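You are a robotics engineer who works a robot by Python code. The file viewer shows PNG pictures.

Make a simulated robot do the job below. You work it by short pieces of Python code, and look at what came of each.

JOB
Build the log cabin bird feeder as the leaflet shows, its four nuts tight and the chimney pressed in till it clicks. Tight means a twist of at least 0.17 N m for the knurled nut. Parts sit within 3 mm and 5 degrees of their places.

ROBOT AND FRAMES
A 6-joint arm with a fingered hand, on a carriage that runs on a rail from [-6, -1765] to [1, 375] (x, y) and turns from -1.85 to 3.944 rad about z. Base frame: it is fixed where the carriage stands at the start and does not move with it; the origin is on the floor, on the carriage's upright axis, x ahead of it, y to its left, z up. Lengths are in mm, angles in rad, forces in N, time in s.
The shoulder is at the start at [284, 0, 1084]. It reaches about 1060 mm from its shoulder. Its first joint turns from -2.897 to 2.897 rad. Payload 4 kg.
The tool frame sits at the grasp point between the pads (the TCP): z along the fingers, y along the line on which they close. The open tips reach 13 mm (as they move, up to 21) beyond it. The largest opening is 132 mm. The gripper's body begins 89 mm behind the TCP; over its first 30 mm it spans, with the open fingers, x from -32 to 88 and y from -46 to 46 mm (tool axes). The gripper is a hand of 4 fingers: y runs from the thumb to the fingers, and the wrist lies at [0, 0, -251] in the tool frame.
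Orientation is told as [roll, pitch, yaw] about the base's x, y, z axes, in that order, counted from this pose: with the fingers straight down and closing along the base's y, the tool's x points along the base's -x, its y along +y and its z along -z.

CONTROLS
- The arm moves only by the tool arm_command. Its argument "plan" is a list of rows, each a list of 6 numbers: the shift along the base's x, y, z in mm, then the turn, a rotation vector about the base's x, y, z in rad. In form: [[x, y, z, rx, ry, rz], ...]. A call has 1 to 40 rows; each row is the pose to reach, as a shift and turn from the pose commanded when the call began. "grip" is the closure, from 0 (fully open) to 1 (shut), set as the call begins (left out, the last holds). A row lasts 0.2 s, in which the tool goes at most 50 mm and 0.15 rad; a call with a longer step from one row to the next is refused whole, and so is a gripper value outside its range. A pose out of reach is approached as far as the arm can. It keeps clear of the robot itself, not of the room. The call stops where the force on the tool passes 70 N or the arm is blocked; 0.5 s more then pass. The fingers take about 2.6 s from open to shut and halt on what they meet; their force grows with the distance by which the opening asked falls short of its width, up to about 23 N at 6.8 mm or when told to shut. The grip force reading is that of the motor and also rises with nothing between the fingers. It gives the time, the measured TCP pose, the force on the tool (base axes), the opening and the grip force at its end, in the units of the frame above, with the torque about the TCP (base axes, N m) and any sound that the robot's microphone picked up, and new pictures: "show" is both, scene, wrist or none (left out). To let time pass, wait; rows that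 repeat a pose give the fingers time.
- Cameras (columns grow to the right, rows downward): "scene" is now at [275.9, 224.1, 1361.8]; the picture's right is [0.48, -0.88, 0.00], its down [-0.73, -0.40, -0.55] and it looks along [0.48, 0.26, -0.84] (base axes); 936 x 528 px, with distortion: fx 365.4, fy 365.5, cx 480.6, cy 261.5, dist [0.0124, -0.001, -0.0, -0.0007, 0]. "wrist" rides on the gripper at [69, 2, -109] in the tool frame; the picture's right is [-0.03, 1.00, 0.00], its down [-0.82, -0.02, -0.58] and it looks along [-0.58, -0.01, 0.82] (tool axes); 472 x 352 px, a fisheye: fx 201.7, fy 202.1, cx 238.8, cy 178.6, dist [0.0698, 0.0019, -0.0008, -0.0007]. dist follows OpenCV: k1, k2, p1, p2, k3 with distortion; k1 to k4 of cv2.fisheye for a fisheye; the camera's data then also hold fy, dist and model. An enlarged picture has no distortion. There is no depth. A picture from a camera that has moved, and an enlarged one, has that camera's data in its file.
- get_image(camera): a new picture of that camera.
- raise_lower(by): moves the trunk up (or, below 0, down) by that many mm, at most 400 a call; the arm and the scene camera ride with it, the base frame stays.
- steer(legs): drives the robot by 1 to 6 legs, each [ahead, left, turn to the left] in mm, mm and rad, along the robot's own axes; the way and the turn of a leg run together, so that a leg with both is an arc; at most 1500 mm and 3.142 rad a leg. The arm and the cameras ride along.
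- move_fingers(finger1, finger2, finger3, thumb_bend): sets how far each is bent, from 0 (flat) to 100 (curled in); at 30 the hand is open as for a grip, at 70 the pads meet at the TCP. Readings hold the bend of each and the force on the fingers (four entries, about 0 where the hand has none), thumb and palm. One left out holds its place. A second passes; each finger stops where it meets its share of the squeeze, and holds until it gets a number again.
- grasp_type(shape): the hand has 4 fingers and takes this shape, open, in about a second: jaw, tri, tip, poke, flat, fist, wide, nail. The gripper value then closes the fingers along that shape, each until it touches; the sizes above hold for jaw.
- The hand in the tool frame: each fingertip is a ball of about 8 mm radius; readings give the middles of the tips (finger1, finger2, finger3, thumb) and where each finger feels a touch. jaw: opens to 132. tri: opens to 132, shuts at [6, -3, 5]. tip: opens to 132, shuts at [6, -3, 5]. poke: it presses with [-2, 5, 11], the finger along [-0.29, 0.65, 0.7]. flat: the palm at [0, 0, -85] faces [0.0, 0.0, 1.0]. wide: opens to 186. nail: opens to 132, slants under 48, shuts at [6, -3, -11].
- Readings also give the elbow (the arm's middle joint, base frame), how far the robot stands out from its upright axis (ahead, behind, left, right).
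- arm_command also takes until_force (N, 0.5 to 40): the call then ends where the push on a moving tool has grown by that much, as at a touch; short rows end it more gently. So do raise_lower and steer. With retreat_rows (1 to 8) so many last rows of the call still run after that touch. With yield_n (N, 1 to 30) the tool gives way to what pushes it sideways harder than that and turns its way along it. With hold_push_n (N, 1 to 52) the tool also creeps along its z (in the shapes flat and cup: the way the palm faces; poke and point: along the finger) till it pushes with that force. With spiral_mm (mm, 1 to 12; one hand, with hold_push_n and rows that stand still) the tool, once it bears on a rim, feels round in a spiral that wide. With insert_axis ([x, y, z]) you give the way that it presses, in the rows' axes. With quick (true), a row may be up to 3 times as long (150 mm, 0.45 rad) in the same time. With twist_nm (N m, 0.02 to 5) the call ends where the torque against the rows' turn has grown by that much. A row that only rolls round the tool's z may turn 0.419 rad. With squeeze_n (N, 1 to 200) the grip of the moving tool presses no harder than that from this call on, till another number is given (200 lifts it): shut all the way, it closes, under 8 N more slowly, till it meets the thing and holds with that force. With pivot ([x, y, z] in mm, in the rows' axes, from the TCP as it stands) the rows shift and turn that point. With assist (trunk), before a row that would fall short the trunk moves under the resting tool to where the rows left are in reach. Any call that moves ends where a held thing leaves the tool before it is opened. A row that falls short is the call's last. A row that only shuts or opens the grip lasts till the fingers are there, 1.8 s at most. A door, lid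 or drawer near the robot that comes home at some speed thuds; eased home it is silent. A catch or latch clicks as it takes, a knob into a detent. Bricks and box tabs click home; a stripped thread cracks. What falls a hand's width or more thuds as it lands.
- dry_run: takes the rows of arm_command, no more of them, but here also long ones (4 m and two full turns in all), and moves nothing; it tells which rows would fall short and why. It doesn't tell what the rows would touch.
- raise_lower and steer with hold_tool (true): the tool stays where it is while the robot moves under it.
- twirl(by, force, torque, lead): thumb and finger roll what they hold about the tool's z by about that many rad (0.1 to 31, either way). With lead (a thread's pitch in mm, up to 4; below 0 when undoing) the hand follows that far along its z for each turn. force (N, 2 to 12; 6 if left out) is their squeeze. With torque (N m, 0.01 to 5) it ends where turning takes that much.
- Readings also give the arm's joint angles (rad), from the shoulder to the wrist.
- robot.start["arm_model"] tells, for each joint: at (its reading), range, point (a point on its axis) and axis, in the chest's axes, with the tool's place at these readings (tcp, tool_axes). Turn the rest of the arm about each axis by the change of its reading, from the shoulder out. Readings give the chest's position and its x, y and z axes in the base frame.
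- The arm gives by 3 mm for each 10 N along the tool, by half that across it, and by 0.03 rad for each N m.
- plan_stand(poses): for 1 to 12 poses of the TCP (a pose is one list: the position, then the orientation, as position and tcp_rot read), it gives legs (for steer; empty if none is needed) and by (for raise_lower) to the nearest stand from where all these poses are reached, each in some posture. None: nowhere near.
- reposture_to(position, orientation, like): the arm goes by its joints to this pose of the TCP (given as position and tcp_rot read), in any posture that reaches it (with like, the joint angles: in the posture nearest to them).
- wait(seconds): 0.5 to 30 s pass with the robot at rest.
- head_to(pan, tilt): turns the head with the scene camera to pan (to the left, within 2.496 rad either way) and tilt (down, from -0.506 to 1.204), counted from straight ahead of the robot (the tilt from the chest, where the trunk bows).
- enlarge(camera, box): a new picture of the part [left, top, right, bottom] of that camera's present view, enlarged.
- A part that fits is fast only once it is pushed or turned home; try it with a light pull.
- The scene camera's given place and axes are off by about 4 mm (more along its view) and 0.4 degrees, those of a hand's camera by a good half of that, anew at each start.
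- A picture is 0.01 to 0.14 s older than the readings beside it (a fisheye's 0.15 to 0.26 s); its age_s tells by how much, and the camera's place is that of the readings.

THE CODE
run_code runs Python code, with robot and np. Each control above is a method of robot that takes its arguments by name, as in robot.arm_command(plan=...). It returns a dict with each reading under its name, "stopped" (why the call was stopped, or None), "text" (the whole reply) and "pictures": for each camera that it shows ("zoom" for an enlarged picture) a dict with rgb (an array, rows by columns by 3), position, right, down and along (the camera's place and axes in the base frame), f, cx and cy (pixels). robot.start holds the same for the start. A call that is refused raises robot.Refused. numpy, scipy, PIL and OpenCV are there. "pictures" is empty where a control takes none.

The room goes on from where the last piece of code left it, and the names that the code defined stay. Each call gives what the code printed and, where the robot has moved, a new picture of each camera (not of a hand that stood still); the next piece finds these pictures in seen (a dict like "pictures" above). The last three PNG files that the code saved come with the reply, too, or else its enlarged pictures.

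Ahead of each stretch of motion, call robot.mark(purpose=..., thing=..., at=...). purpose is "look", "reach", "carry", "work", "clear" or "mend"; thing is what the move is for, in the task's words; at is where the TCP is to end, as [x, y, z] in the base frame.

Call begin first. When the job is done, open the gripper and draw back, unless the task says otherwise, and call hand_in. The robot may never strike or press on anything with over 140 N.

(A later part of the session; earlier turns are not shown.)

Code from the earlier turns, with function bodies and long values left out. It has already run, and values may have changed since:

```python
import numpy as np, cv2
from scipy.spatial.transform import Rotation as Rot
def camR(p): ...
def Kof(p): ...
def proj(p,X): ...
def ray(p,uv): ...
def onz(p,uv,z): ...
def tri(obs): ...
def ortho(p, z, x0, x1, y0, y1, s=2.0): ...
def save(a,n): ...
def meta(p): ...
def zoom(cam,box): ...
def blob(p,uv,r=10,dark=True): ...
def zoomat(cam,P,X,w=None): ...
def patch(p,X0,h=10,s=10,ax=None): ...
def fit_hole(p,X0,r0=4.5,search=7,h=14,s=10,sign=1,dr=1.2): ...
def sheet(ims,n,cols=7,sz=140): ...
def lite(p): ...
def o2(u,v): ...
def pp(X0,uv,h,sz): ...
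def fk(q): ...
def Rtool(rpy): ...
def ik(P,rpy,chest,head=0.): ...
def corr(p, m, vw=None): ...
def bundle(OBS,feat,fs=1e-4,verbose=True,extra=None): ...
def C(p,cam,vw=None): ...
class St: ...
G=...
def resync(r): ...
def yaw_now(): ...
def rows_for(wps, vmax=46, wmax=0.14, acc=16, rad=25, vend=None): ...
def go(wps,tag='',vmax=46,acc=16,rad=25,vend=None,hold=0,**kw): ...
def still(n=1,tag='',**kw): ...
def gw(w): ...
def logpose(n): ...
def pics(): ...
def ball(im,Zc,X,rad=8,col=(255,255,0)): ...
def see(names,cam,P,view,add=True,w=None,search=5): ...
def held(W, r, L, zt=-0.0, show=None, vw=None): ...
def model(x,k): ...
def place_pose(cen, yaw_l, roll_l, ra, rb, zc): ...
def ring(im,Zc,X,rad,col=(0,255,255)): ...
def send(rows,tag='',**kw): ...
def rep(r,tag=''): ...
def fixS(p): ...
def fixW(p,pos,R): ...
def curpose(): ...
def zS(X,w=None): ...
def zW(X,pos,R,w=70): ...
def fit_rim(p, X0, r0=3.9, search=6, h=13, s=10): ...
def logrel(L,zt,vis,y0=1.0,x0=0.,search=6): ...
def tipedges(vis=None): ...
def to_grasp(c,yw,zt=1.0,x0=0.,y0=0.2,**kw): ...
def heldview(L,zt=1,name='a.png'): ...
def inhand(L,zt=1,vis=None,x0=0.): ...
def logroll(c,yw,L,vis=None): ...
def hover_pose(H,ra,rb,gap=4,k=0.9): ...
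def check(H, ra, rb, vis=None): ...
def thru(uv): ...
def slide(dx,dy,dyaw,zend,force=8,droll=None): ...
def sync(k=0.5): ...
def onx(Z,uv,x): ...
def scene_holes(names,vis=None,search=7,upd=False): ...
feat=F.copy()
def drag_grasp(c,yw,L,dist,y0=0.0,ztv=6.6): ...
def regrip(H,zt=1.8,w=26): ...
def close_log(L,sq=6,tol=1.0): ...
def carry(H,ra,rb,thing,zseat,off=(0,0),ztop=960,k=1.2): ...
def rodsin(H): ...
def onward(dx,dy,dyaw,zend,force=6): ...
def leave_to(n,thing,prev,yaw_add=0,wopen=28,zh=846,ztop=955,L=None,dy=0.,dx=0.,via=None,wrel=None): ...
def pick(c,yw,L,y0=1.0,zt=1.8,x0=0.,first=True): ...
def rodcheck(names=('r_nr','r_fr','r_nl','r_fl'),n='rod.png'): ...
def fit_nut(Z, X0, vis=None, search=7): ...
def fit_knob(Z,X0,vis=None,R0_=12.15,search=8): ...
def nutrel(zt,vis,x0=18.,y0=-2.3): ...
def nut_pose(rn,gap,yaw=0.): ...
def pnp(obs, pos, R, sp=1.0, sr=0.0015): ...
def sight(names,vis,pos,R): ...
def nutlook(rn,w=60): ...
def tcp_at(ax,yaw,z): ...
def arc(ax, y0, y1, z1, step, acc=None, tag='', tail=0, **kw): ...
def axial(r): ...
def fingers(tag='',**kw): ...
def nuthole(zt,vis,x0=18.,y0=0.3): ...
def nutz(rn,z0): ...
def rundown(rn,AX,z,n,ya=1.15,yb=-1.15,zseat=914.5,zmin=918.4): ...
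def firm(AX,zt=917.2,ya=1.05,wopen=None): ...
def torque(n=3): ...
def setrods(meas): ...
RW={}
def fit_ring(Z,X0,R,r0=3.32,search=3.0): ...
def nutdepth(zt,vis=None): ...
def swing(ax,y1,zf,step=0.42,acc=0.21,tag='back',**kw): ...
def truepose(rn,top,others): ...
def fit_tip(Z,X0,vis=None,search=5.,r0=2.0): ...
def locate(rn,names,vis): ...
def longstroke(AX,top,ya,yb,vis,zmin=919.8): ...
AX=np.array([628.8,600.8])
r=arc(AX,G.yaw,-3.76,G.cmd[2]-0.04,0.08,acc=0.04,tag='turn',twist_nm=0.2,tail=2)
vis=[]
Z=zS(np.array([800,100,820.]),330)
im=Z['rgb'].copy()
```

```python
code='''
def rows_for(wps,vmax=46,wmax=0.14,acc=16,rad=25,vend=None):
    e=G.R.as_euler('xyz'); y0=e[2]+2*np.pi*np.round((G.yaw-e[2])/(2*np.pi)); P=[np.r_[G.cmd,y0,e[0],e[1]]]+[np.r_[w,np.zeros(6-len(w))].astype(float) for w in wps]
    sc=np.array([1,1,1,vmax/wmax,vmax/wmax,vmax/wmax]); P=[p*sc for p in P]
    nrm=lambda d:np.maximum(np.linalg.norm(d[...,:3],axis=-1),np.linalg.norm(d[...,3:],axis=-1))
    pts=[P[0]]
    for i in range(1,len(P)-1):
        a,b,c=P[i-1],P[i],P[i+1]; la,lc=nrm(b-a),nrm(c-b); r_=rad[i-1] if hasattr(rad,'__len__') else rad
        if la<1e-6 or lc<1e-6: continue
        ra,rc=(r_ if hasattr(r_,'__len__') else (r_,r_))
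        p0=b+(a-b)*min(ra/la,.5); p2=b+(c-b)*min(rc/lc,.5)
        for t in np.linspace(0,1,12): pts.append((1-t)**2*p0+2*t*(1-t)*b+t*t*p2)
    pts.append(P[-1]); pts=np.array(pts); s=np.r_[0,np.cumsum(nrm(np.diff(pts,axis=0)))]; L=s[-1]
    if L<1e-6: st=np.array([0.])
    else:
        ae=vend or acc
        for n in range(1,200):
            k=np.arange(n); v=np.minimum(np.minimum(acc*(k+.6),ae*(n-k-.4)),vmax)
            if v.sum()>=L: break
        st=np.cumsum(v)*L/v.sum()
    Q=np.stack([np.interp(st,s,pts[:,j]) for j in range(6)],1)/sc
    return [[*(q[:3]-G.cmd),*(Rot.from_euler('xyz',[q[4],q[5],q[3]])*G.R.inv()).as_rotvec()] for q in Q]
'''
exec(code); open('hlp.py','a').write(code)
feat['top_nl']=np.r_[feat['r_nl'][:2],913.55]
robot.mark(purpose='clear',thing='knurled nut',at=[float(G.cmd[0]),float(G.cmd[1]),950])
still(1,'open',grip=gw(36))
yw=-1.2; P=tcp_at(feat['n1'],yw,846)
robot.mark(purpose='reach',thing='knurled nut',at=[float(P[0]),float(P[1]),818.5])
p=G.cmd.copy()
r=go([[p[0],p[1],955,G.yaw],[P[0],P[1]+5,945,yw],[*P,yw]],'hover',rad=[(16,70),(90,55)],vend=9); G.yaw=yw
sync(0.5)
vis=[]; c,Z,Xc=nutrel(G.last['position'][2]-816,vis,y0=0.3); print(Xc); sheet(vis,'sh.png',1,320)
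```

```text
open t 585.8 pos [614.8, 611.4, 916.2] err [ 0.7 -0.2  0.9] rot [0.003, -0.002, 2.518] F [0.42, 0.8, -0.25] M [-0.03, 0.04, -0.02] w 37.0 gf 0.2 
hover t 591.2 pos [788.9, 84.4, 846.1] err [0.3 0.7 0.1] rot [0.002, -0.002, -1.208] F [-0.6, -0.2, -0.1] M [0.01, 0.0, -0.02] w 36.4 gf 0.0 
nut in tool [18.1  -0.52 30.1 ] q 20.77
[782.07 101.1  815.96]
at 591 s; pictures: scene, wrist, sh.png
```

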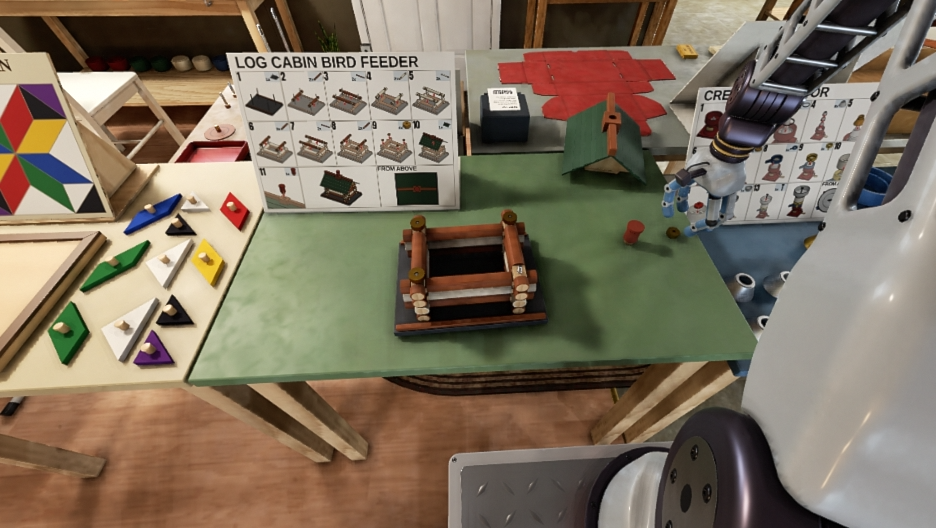

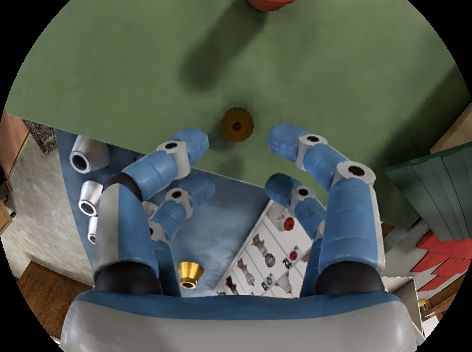

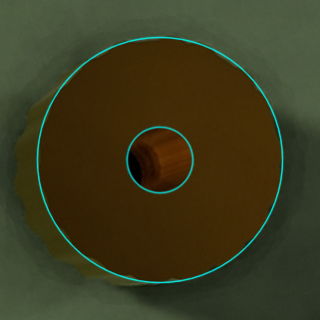

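```python
pos,R=curpose()
RW['roofB']=zW(np.array([940,150,840.]),pos,R,160); RW['c2']=zW(np.array([914,114,828.]),pos,R,60)
RS={'roof':zS(np.array([1020,185,865.]),300),'chim':zS(np.array([768,196,830.]),80)}
rodcheck()
d=R@[c[0]-18.2,c[1]-0.5,0]; P=G.cmd+[d[0],d[1],0]; P[2]=818.7
r=go([[P[0],P[1],G.cmd[2]-9,G.yaw],[*P,G.yaw]],'down',vmax=14,acc=9,vend=5,rad=4)
vis=[]; c,Z,Xc=nutrel(2.6,vis,y0=0.3); print(Xc)
if abs(c[0]-18.2)<1.0 and abs(c[1]-.5)<1.8:
    r=still(1,'grip',grip=1.0,squeeze_n=8)
    if min(r['finger forces'][0],r['finger forces'][4])<4: r=still(2,'grip')
    print(r['finger forces'],r.get('touch')); c,ok=nuthole(2.6,vis)
sheet(vis,'sh.png',2,320); save(RS['roof']['rgb'],'a.png')
```

```text
down t 592.4 pos [788.7, 83.9, 818.3] err [ 0.9  0.3 -0.4] rot [0.002, -0.002, -1.208] F [-0.1, 0.4, -0.1] M [0.0, 0.0, 0.0] w 36.4 gf 0.3 
nut in tool [18.56 -0.34  2.6 ] q 20.03
[781.8  101.13 815.66]
grip t 593.7 pos [788.7, 83.9, 818.4] err [ 0.9  0.3 -0.3] rot [0.002, -0.002, -1.208] F [-0.1, -0.08, -0.11] M [-0.01, 0.0, 0.01] w 20.0 gf 0.0 
grip t 594.6 pos [788.6, 83.9, 818.5] err [ 0.8  0.3 -0.2] rot [0.002, -0.002, -1.208] F [-0.14, 0.09, -0.29] M [0.0, 0.0, 0.01] w 13.6 gf 7.4 
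[0.3, 0.0, 0.1, 0.0, 0.6, 0.1] [[16.2, 11.5, 4.8], None, None, [19.0, -13.1, 6.2]]
nut hole in tool [15.38  4.33  2.61] 3.36 0.265
at 595 s; pictures: scene, wrist, rod.png, sh.png, a.png
```

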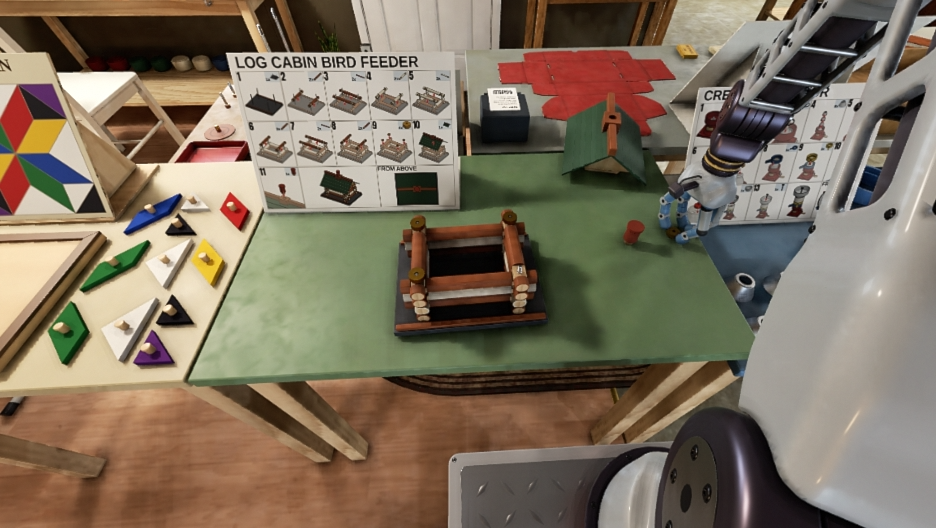

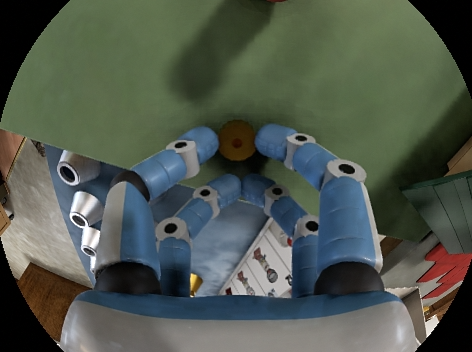

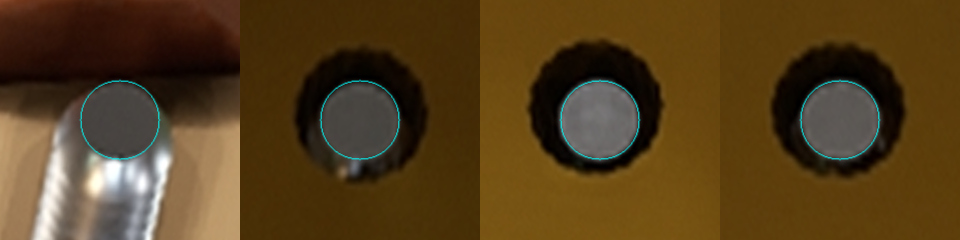

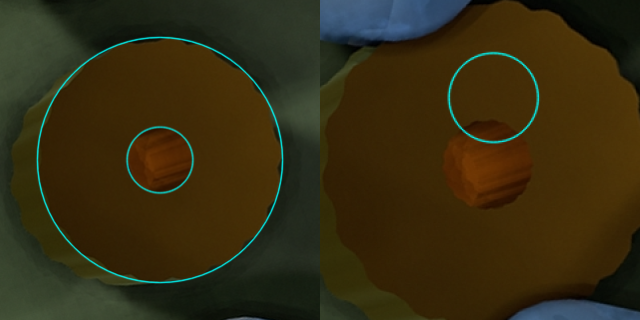

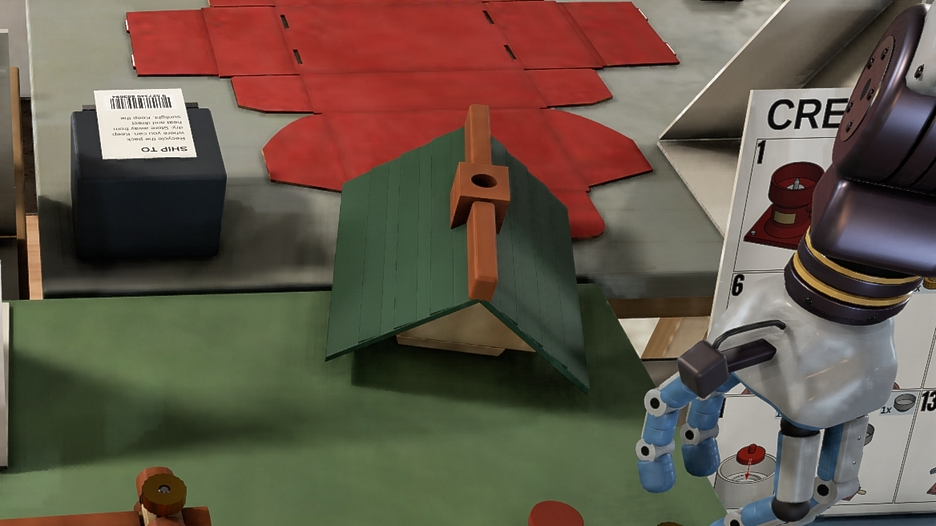

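```python
r=still(1,'grip'); print(r['finger forces'],r.get('touch'))
assert min(r['finger forces'][0],r['finger forces'][4])>4
vis=[]; c,Z,Xc=nutrel(2.6,vis,y0=0.3)
NH=np.array([c[0],c[1],2.5]); rn='r_nr'
yw=0.45; P=nut_pose(rn,4.5,yw)+[1.0,0,0,0]; print(P)
robot.mark(purpose='carry',thing='knurled nut',at=[float(P[0]),float(P[1]),919.6])
p=G.cmd.copy()
r=go([[p[0],p[1],945,G.yaw],[P[0],P[1],958,yw],[*P[:3],yw]],'carry',rad=[(60,60),(50,14)],vend=7); G.yaw=yw
pos,R=curpose(); X=pos+R@NH; Z=zW(X,pos,R,40); Xc,e=fit_ring(Z,X,R); print('in tool',R.T@(Xc-pos),e)
nutlook(rn)
```

```text
grip t 595.3 pos [788.6, 83.9, 818.3] err [ 0.8  0.3 -0.4] rot [0.002, -0.002, -1.208] F [-0.04, -0.01, 0.02] M [0.01, 0.03, -0.01] w 11.8 gf 8.1 
[6.5, 0.0, 0.0, 0.0, 6.5, 0.1] [[17.3, 11.1, 4.2], None, None, [18.9, -12.9, 5.0]]
nut in tool [17.42 -0.14  2.6 ] q 16.19
[650.34 449.37 935.85   0.45]
carry t 599.6 pos [650.1, 449.6, 936.0] err [-0.2  0.2  0.1] rot [-0.003, 0.0, 0.442] F [-0.6, 0.2, -1.1] M [0.0, -0.02, -0.01] w 11.7 gf 8.2 
in tool [17.67 -0.09  2.5 ] 0.1279063785553185
if on the axis: top z 933.9 y off -0.63 fit 3.33 0.027  reading top [  0.7    0.35 933.5 ]
at 600 s; pictures: scene, wrist, b.png
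```

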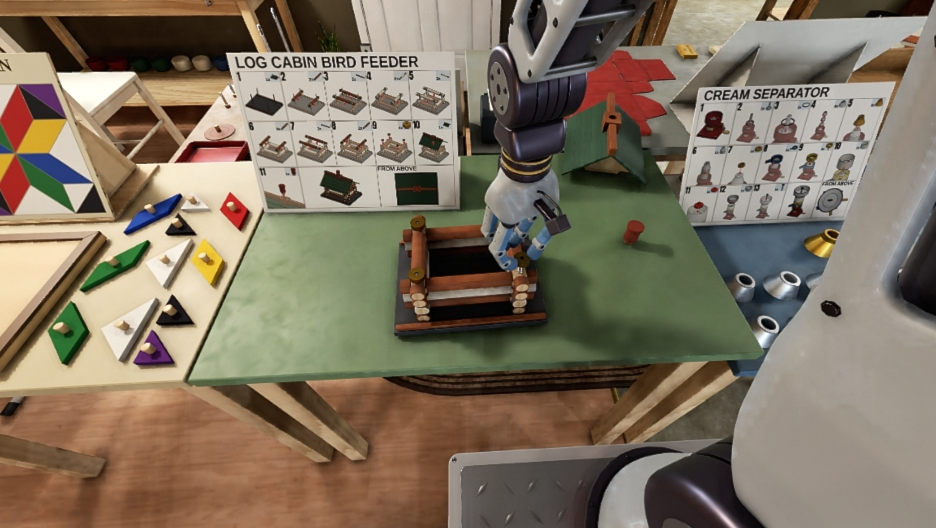

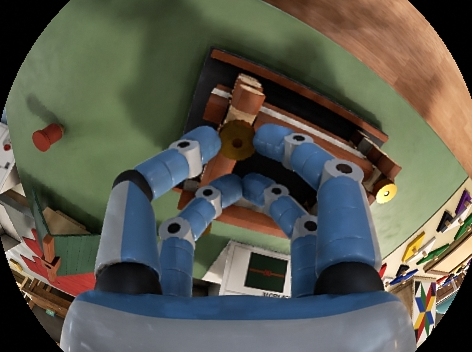

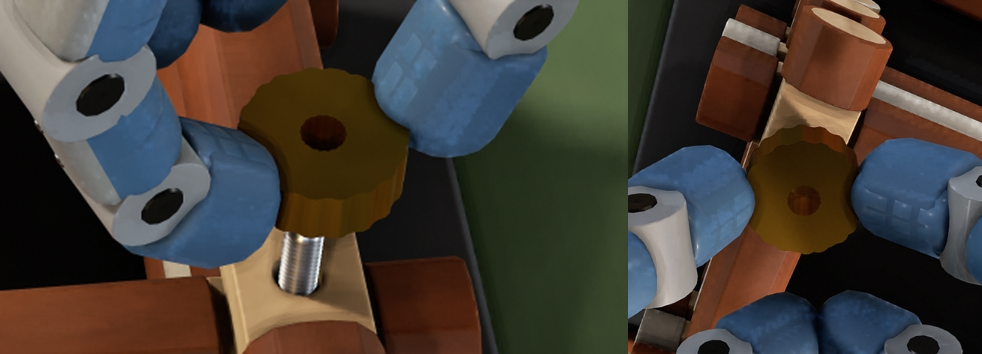

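```python
dx,dy=-0.3,0.7
zs=[-1,-2.4,-4,-5.5,-7.5,-10,-12.5,-14,-15,-16,-17,-18]
r=send([[dx,dy,z,0,0,0] for z in zs],'slide',until_force=2)
print(G.cmd,r['finger forces'],r.get('touch'))
nutlook(rn)
```

```text
slide t 602.4 pos [649.8, 449.3, 921.1] err [-0.2 -0.8  0. ] rot [-0.003, 0.0, 0.441] F [-0.1, -0.3, 0.4] M [0.01, 0.0, -0.05] w 10.2 gf 8.1 STOP: stopped in row 12: the force on the tool changed by as much as was asked; the commanded pose now lies on the r
[650.04 450.07 921.1 ] [6.9, 0.0, 0.0, 0.0, 6.7, 0.1] [[18.3, 10.4, 3.7], None, None, [18.9, -11.9, 5.4]]
if on the axis: top z 917.74 y off 0.02 fit 3.31 0.027  reading top [  0.39   0.07 918.6 ]
at 602 s; pictures: scene, wrist, b.png
```

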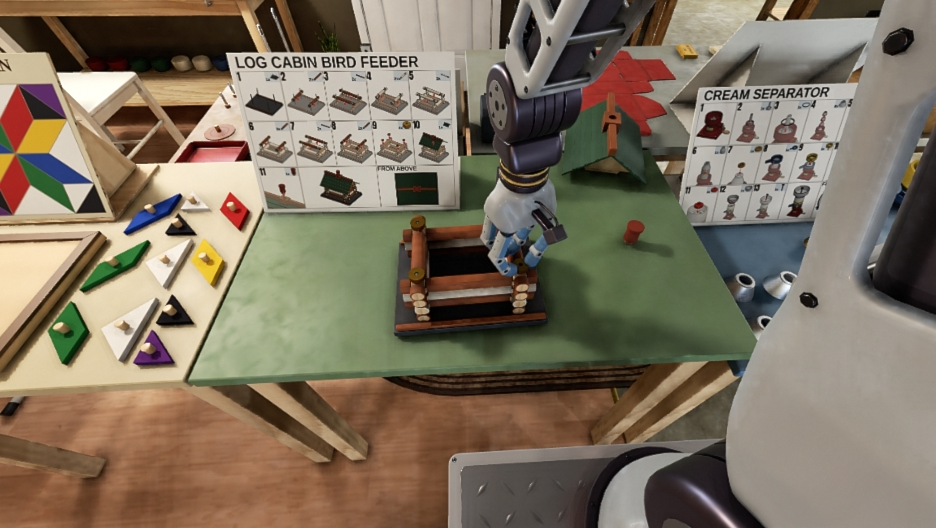

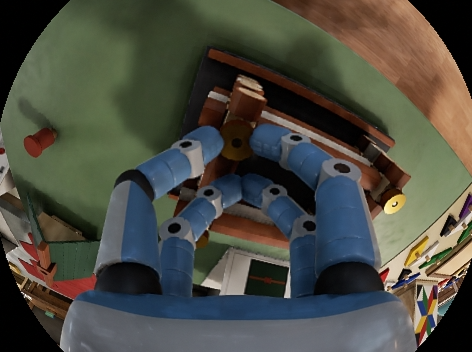

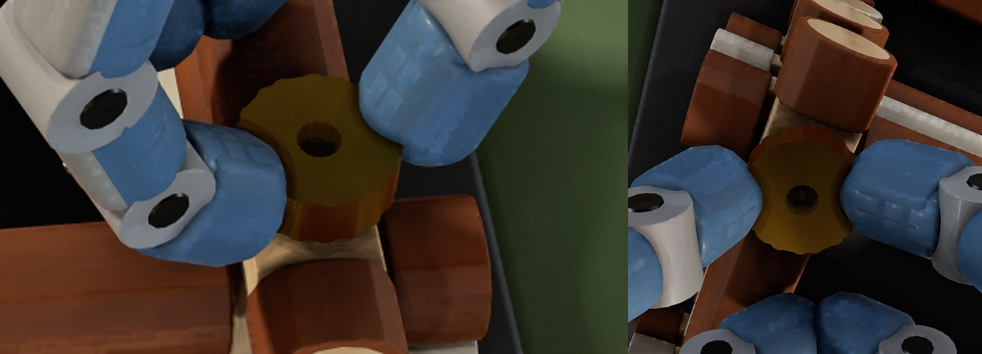

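```python
robot.mark(purpose='work',thing='knurled nut',at=[float(G.cmd[0]),float(G.cmd[1]),915.5])
AX=np.array([634.3,442.1]); PN=np.array([17.8,0.0,0.])
r=arc(AX,G.yaw,-4.05,G.cmd[2]-1.2,0.24,acc=0.08,tag='turn',quick=True,twist_nm=0.2); PN=np.array([18.2,1.2,0.])
vis=[]; print(r['finger forces'],r['joint angles']); zm,c=nutdepth(2.8,vis); top=917.74-(0.45-G.yaw)/(2*np.pi)
if not r['stopped'] and abs(zm-top)<0.3 and np.linalg.norm(r['wrist_force'])<5:
    for i in range(3):
        top,ok=longstroke(AX,top,1.55,-4.05,vis,zmin=920.1)
        if not ok: break
sheet(vis,'sh.png',len(vis),240)
```

```text
turn t 607.1 pos [623.6, 455.5, 919.9] err [ 0.2 -0.6  0. ] rot [0.001, 0.002, 2.223] F [0.0, -2.2, 0.4] M [-0.03, -0.01, -0.03] w 10.3 gf 8.0 
[8.1, 0.0, 0.0, 0.0, 6.3, 0.1] [-0.346, 0.258, 0.0, 2.393, -0.002, 0.492, 2.836]
   nut in tool [17.9 -0.2] fit 0.172 top 917.23 q 0.447
open t 608.3 bend [60.0, 71.0, 72.0, 59.0] ff [0.0, 0.0, 0.0, 0.0, 0.0, 0.0] touch None F [0.3, -0.4, 0.4] 
back t 611.7 pos [635.1, 460.2, 920.2] err [-0.8 -0.1 -0.9] rot [0.002, -0.003, 1.544] F [-1.2, 0.6, -0.5] M [-0.03, 0.04, -0.01] w 37.1 gf 0.1 
pinch t 613.0 bend [62.0, 71.0, 72.0, 67.0] ff [1.8, 0.1, 0.1, 0.0, 4.2, 0.1] touch [[17.8, 13.4, 6.1], None, None, [17.5, -10.4, 6.5]] F [2.4, -0.1, 1.4] 
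turn t 617.5 pos [624.4, 457.5, 919.4] err [ 0.3  0.3 -0.8] rot [-0.005, 0.0, 2.227] F [2.9, 1.4, 2.0] M [-0.05, -0.08, 0.04] w 20.7 gf 3.5 
   expected 916.13 [2.4, 0.0, 0.0, 0.1, 5.0, 0.0] [[18.5, 14.1, 7.7], None, None, [18.6, -9.6, 6.9]] axial -0.018
   nut in tool [18.15  2.3 ] fit 0.17 top 916.27 q 0.507
open t 618.5 bend [59.0, 71.0, 72.0, 59.0] ff [0.1, 0.1, 0.0, 0.1, 0.1, 0.0] touch None F [-0.2, -0.7, 0.7] 
back t 622.0 pos [636.2, 460.4, 921.4] err [0.3 0.1 1.2] rot [-0.002, 0.003, 1.547] F [0.3, -0.7, -0.1] M [0.01, 0.01, -0.02] w 37.8 gf 0.2 
pinch t 623.2 bend [62.0, 71.0, 72.0, 68.0] ff [2.0, 0.0, 0.0, 0.1, 4.3, 0.1] touch [[17.1, 13.9, 6.0], None, None, [18.0, -8.5, 7.1]] F [2.7, -0.4, 1.3] 
turn t 628.1 pos [625.0, 457.3, 919.7] err [0.9 0.1 0.4] rot [-0.003, -0.003, 2.225] F [0.2, 4.5, 2.4] M [0.03, -0.11, 0.06] w 20.3 gf 3.8 
   expected 915.24 [2.3, 0.0, 0.1, 0.1, 5.5, 0.0] [[18.4, 13.8, 6.8], None, None, [17.8, -10.1, 6.9]] axial 0.011
   nut in tool [18.55  2.25] fit 0.172 top 915.07 q 0.545
open t 629.1 bend [59.0, 71.0, 72.0, 59.0] ff [0.0, 0.1, 0.1, 0.1, 0.0, 0.0] touch None F [-0.5, 0.9, -0.2] 
back t 632.5 pos [635.4, 459.4, 920.3] err [-0.5 -0.9  0.2] rot [-0.001, 0.0, 1.55] F [-0.3, -0.3, 0.1] M [-0.02, 0.03, -0.02] w 36.5 gf 0.1 
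pinch t 633.7 bend [62.0, 71.0, 72.0, 67.0] ff [2.0, 0.0, 0.0, 0.0, 4.1, 0.0] touch [[17.7, 13.1, 6.6], None, None, [18.1, -10.2, 6.2]] F [2.0, -1.2, 1.5] 
turn t 638.3 pos [624.7, 457.5, 920.8] err [0.6 0.3 1.6] rot [-0.005, 0.0, 2.229] F [1.3, 3.1, -0.5] M [0.01, -0.02, 0.09] w 20.7 gf 3.8 
   expected 914.35 [2.5, 0.0, 0.0, 0.1, 5.0, 0.1] [[17.2, 13.2, 5.8], None, None, [18.5, -9.1, 7.1]] axial 0.039
   nut in tool [18.35  2.7 ] fit 0.172 top 914.27 q 0.52
at 638 s; pictures: scene, wrist, sh.png
```

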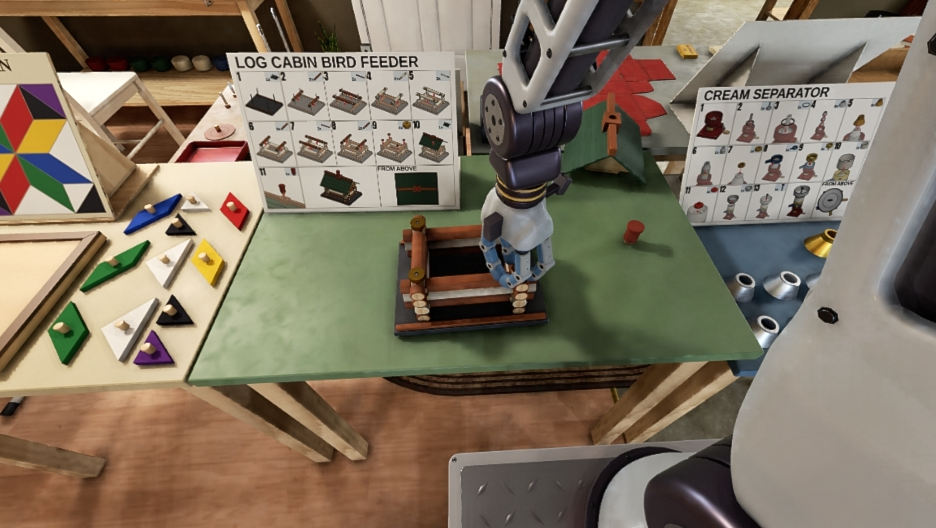

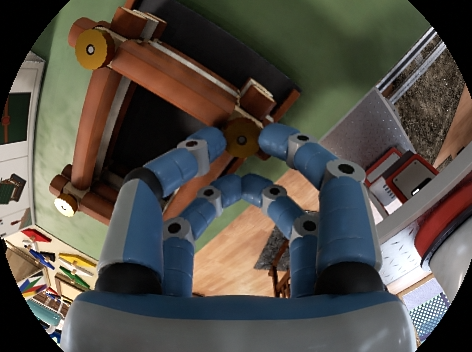

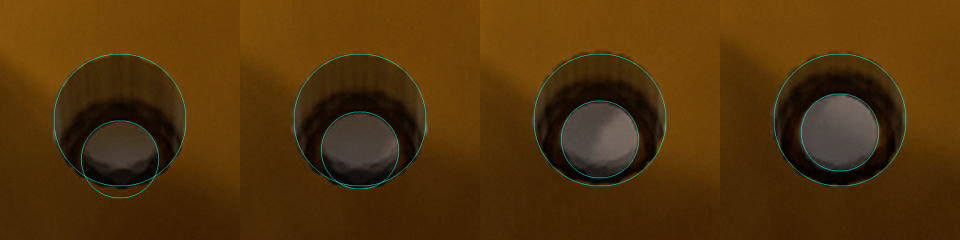

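```python
vis=[]
top,ok=longstroke(AX,top,1.55,-2.38,vis,zmin=919.9)
PN=np.array([18.1,0.6,0.])
still(1,'open',grip=gw(34))
P=tcp_at(AX,G.yaw,915.6)
r=send([[*(P-G.cmd)*.6,0,0,0],[*(P-G.cmd),0,0,0]],'lower')
t_,c=nutdepth(1.9,vis); nutz(rn,913.7); sheet(vis,'sh.png',len(vis),300)
```

```text
open t 639.7 bend [59.0, 71.0, 72.0, 59.0] ff [0.1, 0.0, 0.1, 0.0, 0.1, 0.1] touch None F [-0.6, -0.2, -0.1] 
back t 643.1 pos [635.6, 458.8, 920.4] err [-0.3 -1.5  0.5] rot [-0.001, 0.004, 1.546] F [0.2, -0.6, -0.5] M [0.01, 0.01, 0.02] w 37.3 gf 0.1 
pinch t 644.2 bend [63.0, 71.0, 72.0, 66.0] ff [1.9, 0.0, 0.0, 0.1, 4.1, 0.0] touch [[17.5, 13.5, 7.3], None, None, [19.7, -9.8, 7.0]] F [1.5, 0.9, 0.4] 
turn t 647.9 pos [619.2, 430.5, 919.2] err [-1.1  0.1 -0.1] rot [0.0, -0.004, -2.385] F [-1.4, 1.7, -0.5] M [0.03, 0.04, 0.1] w 20.7 gf 3.9 
   expected 913.72 [2.0, 0.0, 0.0, 0.0, 5.0, 0.0] [[17.9, 13.5, 7.3], None, None, [19.5, -9.8, 6.5]] axial 0.06
   nut in tool [18.35  1.65] fit 0.144 top 913.43 q 0.521
open t 649.6 pos [619.6, 430.1, 919.1] err [-0.7 -0.3 -0.2] rot [0.0, -0.004, -2.385] F [-0.47, 0.6, 0.35] M [0.0, -0.01, 0.01] w 35.1 gf 0.1 
lower t 650.3 pos [620.5, 428.5, 916.0] err [-0.3 -1.5  0.4] rot [0.0, -0.004, -2.385] F [0.1, -0.2, 0.6] M [-0.03, -0.01, 0.01] w 34.0 gf 0.0 
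   nut in tool [18.15  1.65] fit 0.154 top 913.63 q 0.532
   nut top 914.72 off 2.27 bad fit
at 650 s; pictures: scene, wrist, sh.png
```

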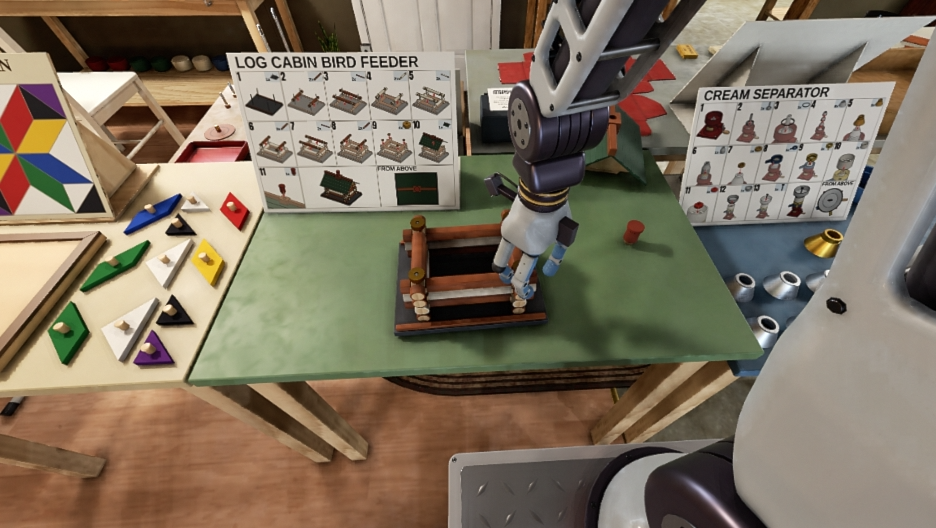

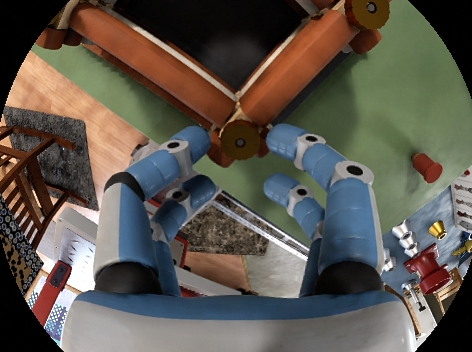

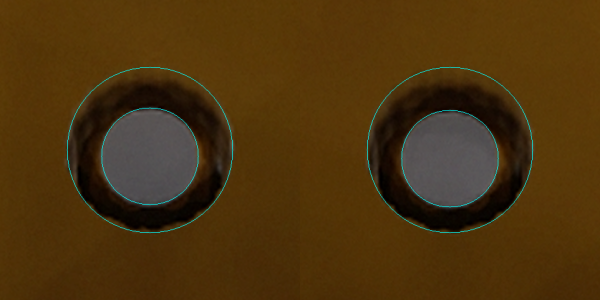

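```python
pos,R=curpose(); d=R@[0.0,0.7,0]
r=send([[d[0],d[1],0,0,0,0]],'grip',grip=1.0,squeeze_n=23)
if min(r['finger forces'][0],r['finger forces'][4])<14: r=still(3,'grip')
print(r['finger forces'],r.get('touch'),'axial',round(axial(r),3))
AX=np.array([634.7,442.0])
r=arc(AX,G.yaw,-3.4,G.cmd[2]-0.16,0.1,acc=0.05,tag='turn',twist_nm=0.28,tail=2)
print('axial',round(axial(r),3),r['finger forces'],r.get('touch')); t=torque(1)
vis=[]; t_,c=nutdepth(1.9,vis); sheet(vis,'sh.png',len(vis),300)
```

```text
grip t 651.6 pos [621.2, 428.0, 914.8] err [-0.1 -1.5 -0.8] rot [0.0, -0.004, -2.385] F [0.8, -0.3, 0.4] M [0.02, -0.01, -0.04] w 15.5 gf 0.0 
grip t 652.6 pos [622.2, 429.7, 914.3] err [ 0.9  0.2 -1.3] rot [0.0, -0.006, -2.383] F [0.31, 0.03, 0.31] M [-0.04, 0.02, 0.05] w 13.7 gf 23.0 
[21.1, 0.0, 0.0, 0.1, 21.0, 0.0] [[18.5, 9.7, 5.0], None, None, [19.5, -11.5, 4.3]] axial 0.053
turn t 655.5 pos [616.7, 445.8, 914.6] err [-0.7 -1.4 -0.8] rot [0.003, 0.001, 2.876] F [-0.73, -3.19, -0.08] M [-0.01, 0.05, -0.04] w 13.6 gf 23.4 
axial 0.019 [23.2, 0.0, 0.0, 0.0, 20.2, 0.0] [[17.9, 13.0, 5.0], None, None, [18.8, -11.7, 4.0]]
   held torque [0.04] F [-0.48, -2.62, 0.19] [23.0, 0.0, 0.0, 0.1, 20.3, 0.0] [0.003, 0.001, 2.876]
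   nut in tool [17.3  0.4] fit 0.173 top 913.59 q 0.555
at 656 s; pictures: scene, wrist, sh.png
```

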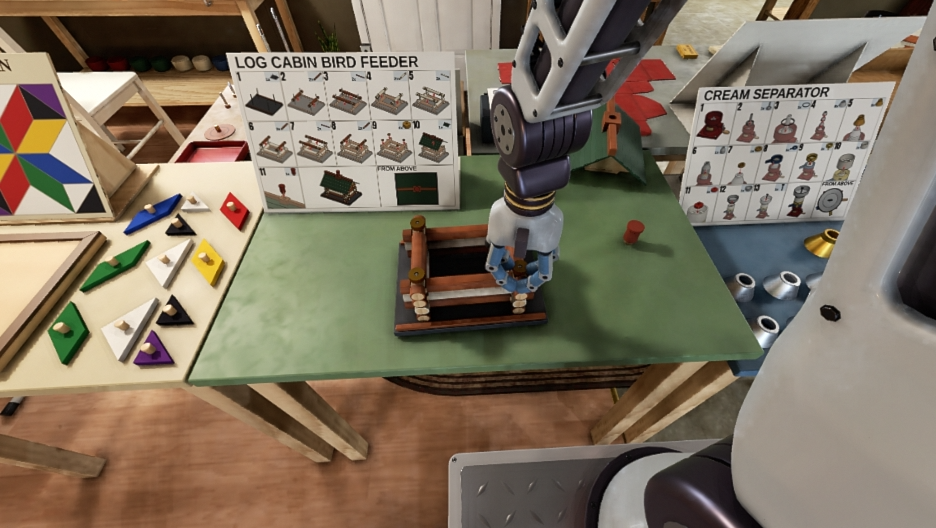

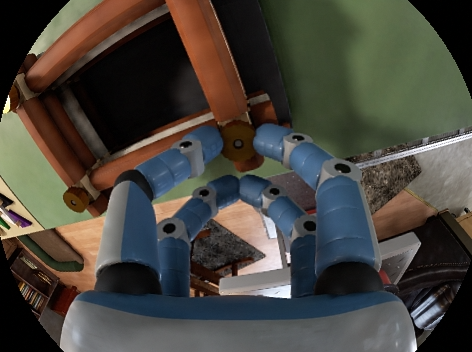

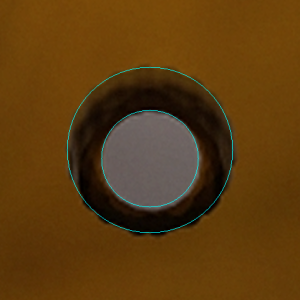

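```python
code='''
def regrip(AX,ya,z,zt=1.9):
    still(1,'open',grip=gw(34))
    swing(AX,ya,lambda y:z,step=0.35,acc=0.18)
    t_,c=nutdepth(zt,vis); pos,R=curpose(); d=R@[0.6*(c[0]-18.2),0.6*(c[1]-0.7),0]; assert np.linalg.norm(d)<1.6,d
    r=send([[d[0],d[1],0,0,0,0]],'grip',grip=1.0,squeeze_n=23)
    if min(r['finger forces'][0],r['finger forces'][4])<14: r=still(3,'grip')
    print(r['finger forces'],r.get('touch'),'axial',round(axial(r),3)); return r
def tighten(AX,y1,guard=0.3,n=1):
    r=arc(AX,G.yaw,y1,G.cmd[2]-(G.yaw-y1)/6.28,0.1,acc=0.05,tag='turn',twist_nm=guard,tail=2)
    a=axial(r); print('axial',round(a,3),r['finger forces'],r.get('touch'))
    if n: a=(a+n*torque(n))/(n+1)
    print('mean twist',round(a,3)); return a
'''
exec(code); open('hlp.py','a').write(code)
AX=np.array([634.6,441.4]); vis=[]
a=tighten(AX,-3.85,0.22,n=0)
if a<0.14:
    regrip(AX,-2.4,915.4)
    a=tighten(AX,-3.1,0.3,n=1); nutdepth(1.9,vis)
sheet(vis,'sh.png',len(vis),300)
```

```text
turn t 657.7 pos [621.6, 454.0, 914.4] err [ 0.4  0.4 -1. ] rot [0.005, -0.007, 2.423] F [-2.34, -1.09, 0.58] M [-0.03, 0.04, 0.03] w 13.6 gf 23.3 
axial 0.073 [23.1, 0.0, 0.0, 0.1, 20.4, 0.0] [[18.2, 12.6, 5.2], None, None, [19.5, -11.8, 5.0]]
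mean twist 0.073
open t 659.3 pos [622.4, 453.4, 915.5] err [ 1.2 -0.2  0.1] rot [0.002, -0.003, 2.426] F [-0.84, -0.42, -0.8] M [0.02, 0.01, 0.02] w 35.9 gf 0.0 
back t 660.9 pos [621.7, 428.7, 913.7] err [ 0.9 -0.9 -1.7] rot [0.001, -0.003, -2.401] F [-0.5, -0.4, -1.1] M [0.02, 0.02, 0.03] w 35.6 gf 0.0 
   nut in tool [17.65  0.35] fit 0.162 top 913.15 q 0.534
grip t 662.2 pos [620.9, 428.9, 913.7] err [ 0.4 -0.6 -1.7] rot [-0.001, -0.001, -2.404] F [0.4, 0.0, -0.2] M [-0.01, 0.01, -0.01] w 19.8 gf 0.0 
grip t 663.0 pos [620.8, 428.9, 913.3] err [ 0.3 -0.6 -2.1] rot [0.001, -0.003, -2.403] F [0.8, -0.05, 0.04] M [-0.03, 0.02, 0.06] w 15.2 gf 22.6 
[20.1, 0.0, 0.0, 0.0, 19.5, 0.1] [[17.9, 11.3, 3.8], None, None, [19.4, -11.6, 3.4]] axial 0.07
turn t 665.5 pos [616.9, 440.2, 915.4] err [ 0.4 -1.   0.1] rot [0.0, -0.003, -3.099] F [-1.22, 1.11, 0.06] M [0.0, 0.01, 0.15] w 15.2 gf 22.9 
axial 0.13 [20.9, 0.1, 0.0, 0.0, 22.4, 0.0] [[16.8, 12.7, 3.6], None, None, [18.7, -11.5, 3.4]]
   held torque [0.18] F [-0.87, 1.05, 0.04] [20.9, 0.0, 0.1, 0.1, 22.4, 0.0] [0.0, -0.003, -3.099]
mean twist 0.155
   nut in tool [17.45  0.3 ] fit 0.168 top 912.99 q 0.552
at 666 s; pictures: scene, wrist, sh.png
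```

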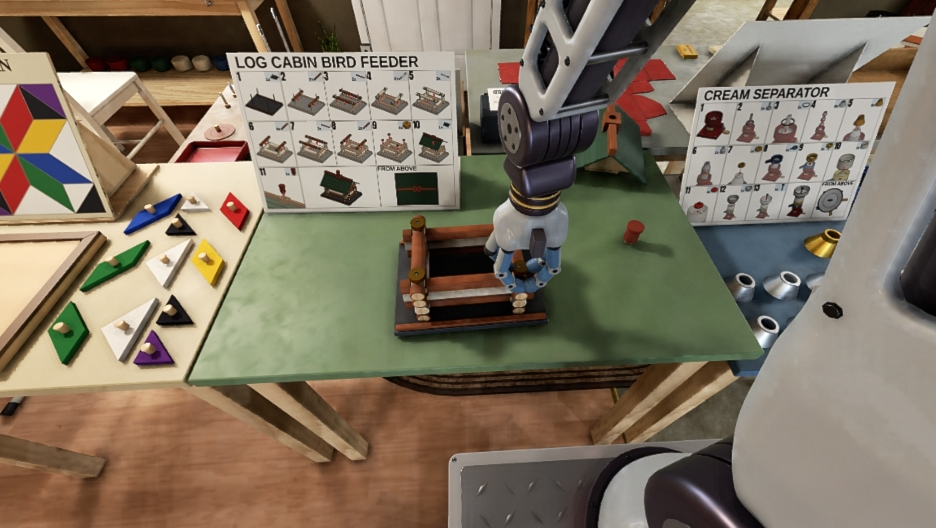

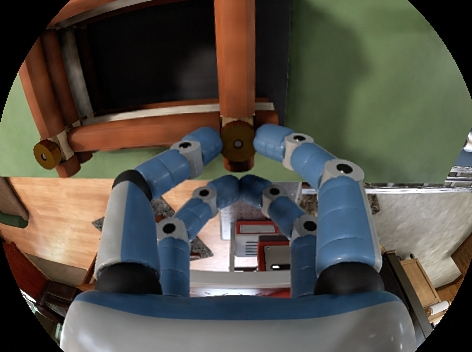

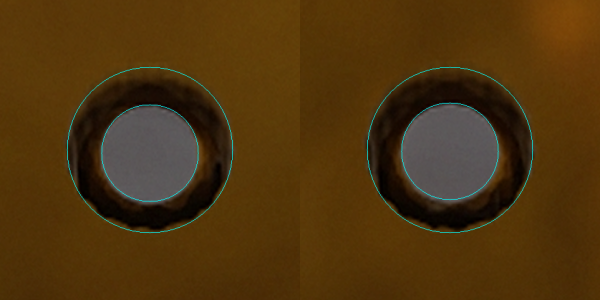

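```python
AX=np.array([634.3,441.6]); vis=[]
a=tighten(AX,-3.55,0.2,n=3); nutdepth(1.9,vis)
sheet(vis,'sh.png',len(vis),300)
```

```text
turn t 668.1 pos [620.8, 449.5, 914.6] err [ 2.9  0.2 -0.6] rot [0.0, 0.001, 2.723] F [5.36, -5.64, 0.14] M [0.02, 0.05, 0.05] w 14.2 gf 23.3 
axial 0.1 [21.9, 0.1, 0.1, 0.1, 17.5, 0.1] [[16.7, 13.0, 5.3], None, None, [17.0, -10.6, 4.3]]
   held torque [0.1  0.13 0.09] F [5.82, -6.29, -0.44] [21.8, 0.0, 0.0, 0.0, 17.2, 0.0] [0.0, 0.003, 2.723]
mean twist 0.103
   nut in tool [15.   1.2] fit 0.172 top 913.11 q 0.552
at 670 s; pictures: scene, wrist, sh.png
```

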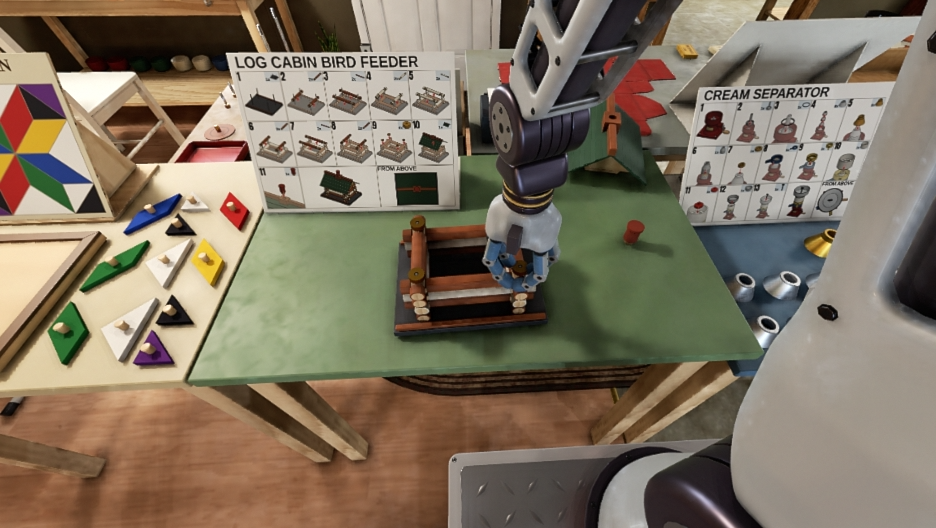

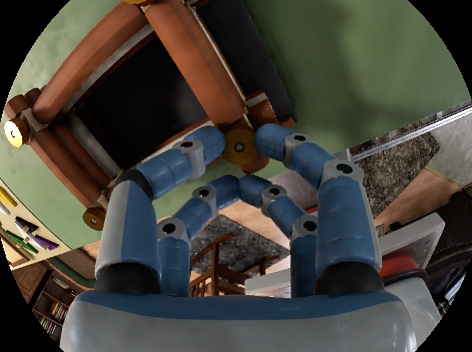

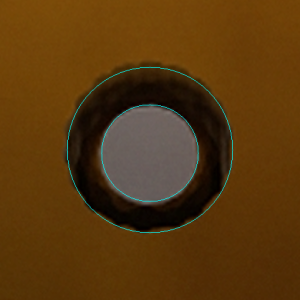

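```python
robot.mark(purpose='mend',thing='knurled nut',at=[float(G.cmd[0]),float(G.cmd[1]),915.3])
vis=[]
still(1,'open',grip=gw(34))
AX=np.array([634.2,441.7])
swing(AX,-2.7,lambda y:915.3,step=0.3,acc=0.15)
t_,c=nutdepth(1.9,vis); rodcheck(); sheet(vis,'sh.png',len(vis),300)
pos,R=curpose(); Zk0=zW(pos+R@[18,0.5,2],pos,R,40); save(Zk0['rgb'],'a.png')
```

```text
open t 672.0 pos [621.0, 448.2, 914.9] err [ 3.1 -1.1 -0.3] rot [0.0, 0.004, 2.725] F [0.55, -0.84, -0.09] M [0.01, 0.0, 0.0] w 36.3 gf 0.0 
back t 673.3 pos [617.8, 435.1, 914.6] err [ 0.2  0.6 -0.7] rot [0.0, -0.002, -2.705] F [1.0, 0.4, 1.0] M [-0.01, 0.03, 0.0] w 35.8 gf 0.1 
   nut in tool [18.05  0.2 ] fit 0.167 top 913.03 q 0.508
at 673 s; pictures: scene, wrist, rod.png, sh.png, a.png
```

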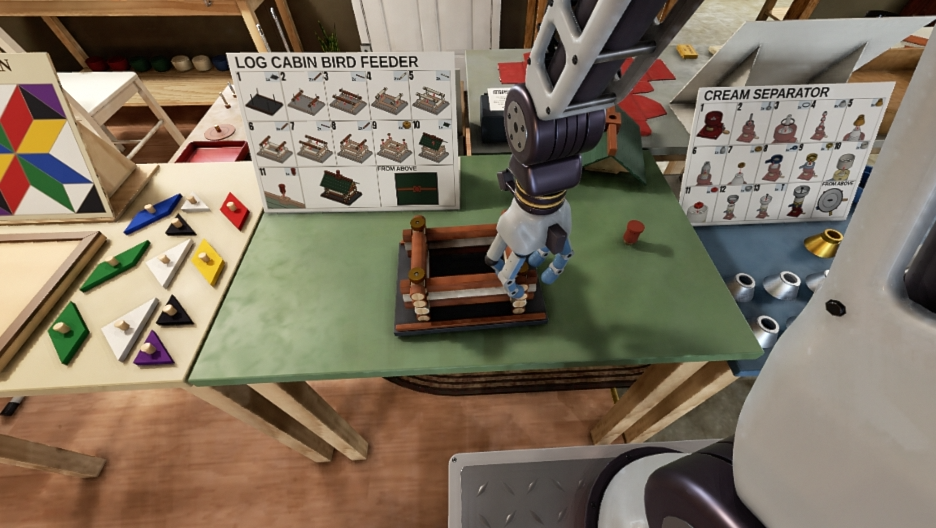

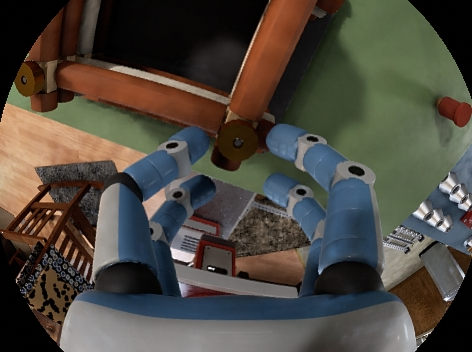

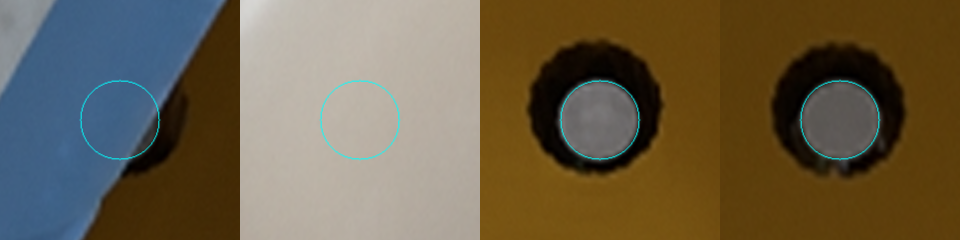

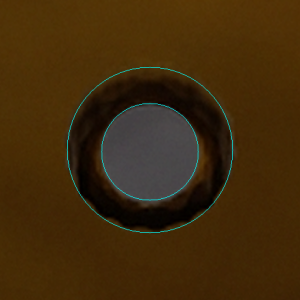

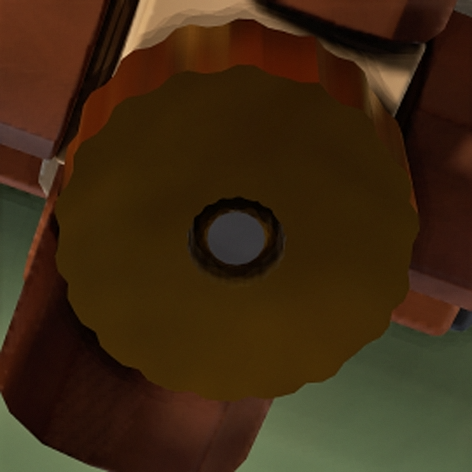

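```python
robot.mark(purpose='work',thing='knurled nut',at=[float(G.cmd[0]),float(G.cmd[1]),915.3])
r=still(1,'grip',grip=1.0,squeeze_n=23)
if min(r['finger forces'][0],r['finger forces'][4])<14: r=still(3,'grip')
print(r['finger forces'],r.get('touch'),'axial',round(axial(r),3)); vis=[]; nutdepth(1.9,vis)
a=tighten(AX,G.yaw-0.16,0.4,n=2); nutdepth(1.9,vis)
sheet(vis,'sh.png',len(vis),300)
```

```text
grip t 674.6 pos [617.8, 435.2, 914.7] err [ 0.2  0.7 -0.6] rot [0.0, -0.002, -2.707] F [0.13, 0.24, -0.03] M [0.01, -0.01, -0.03] w 18.2 gf 0.1 
grip t 675.5 pos [619.7, 434.4, 915.3] err [ 2.1 -0.1 -0. ] rot [0.0, -0.002, -2.707] F [1.16, 0.42, 0.05] M [-0.01, -0.02, 0.02] w 14.0 gf 22.6 
[18.4, 0.0, 0.0, 0.1, 18.2, 0.1] [[16.9, 13.4, 4.2], None, None, [17.0, -11.7, 4.2]] axial 0.021
   nut in tool [17.25  0.45] fit 0.166 top 913.07 q 0.506
turn t 676.6 pos [617.8, 436.6, 915.1] err [ 1.2 -0.6 -0.2] rot [0.001, 0.002, -2.864] F [4.02, 1.49, 0.15] M [0.04, 0.0, 0.07] w 14.0 gf 23.1 
axial 0.061 [19.7, 0.0, 0.0, 0.0, 19.5, 0.0] [[18.3, 12.2, 3.8], None, None, [18.6, -12.6, 4.3]]
   held torque [0.08 0.05] F [3.95, 1.9, -0.03] [19.6, 0.2, 0.1, 0.0, 19.6, 0.2] [-0.001, 0.004, -2.864]
mean twist 0.064
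   nut in tool [16.5  0.1] fit 0.171 top 912.99 q 0.518
at 678 s; pictures: scene, wrist, sh.png
```

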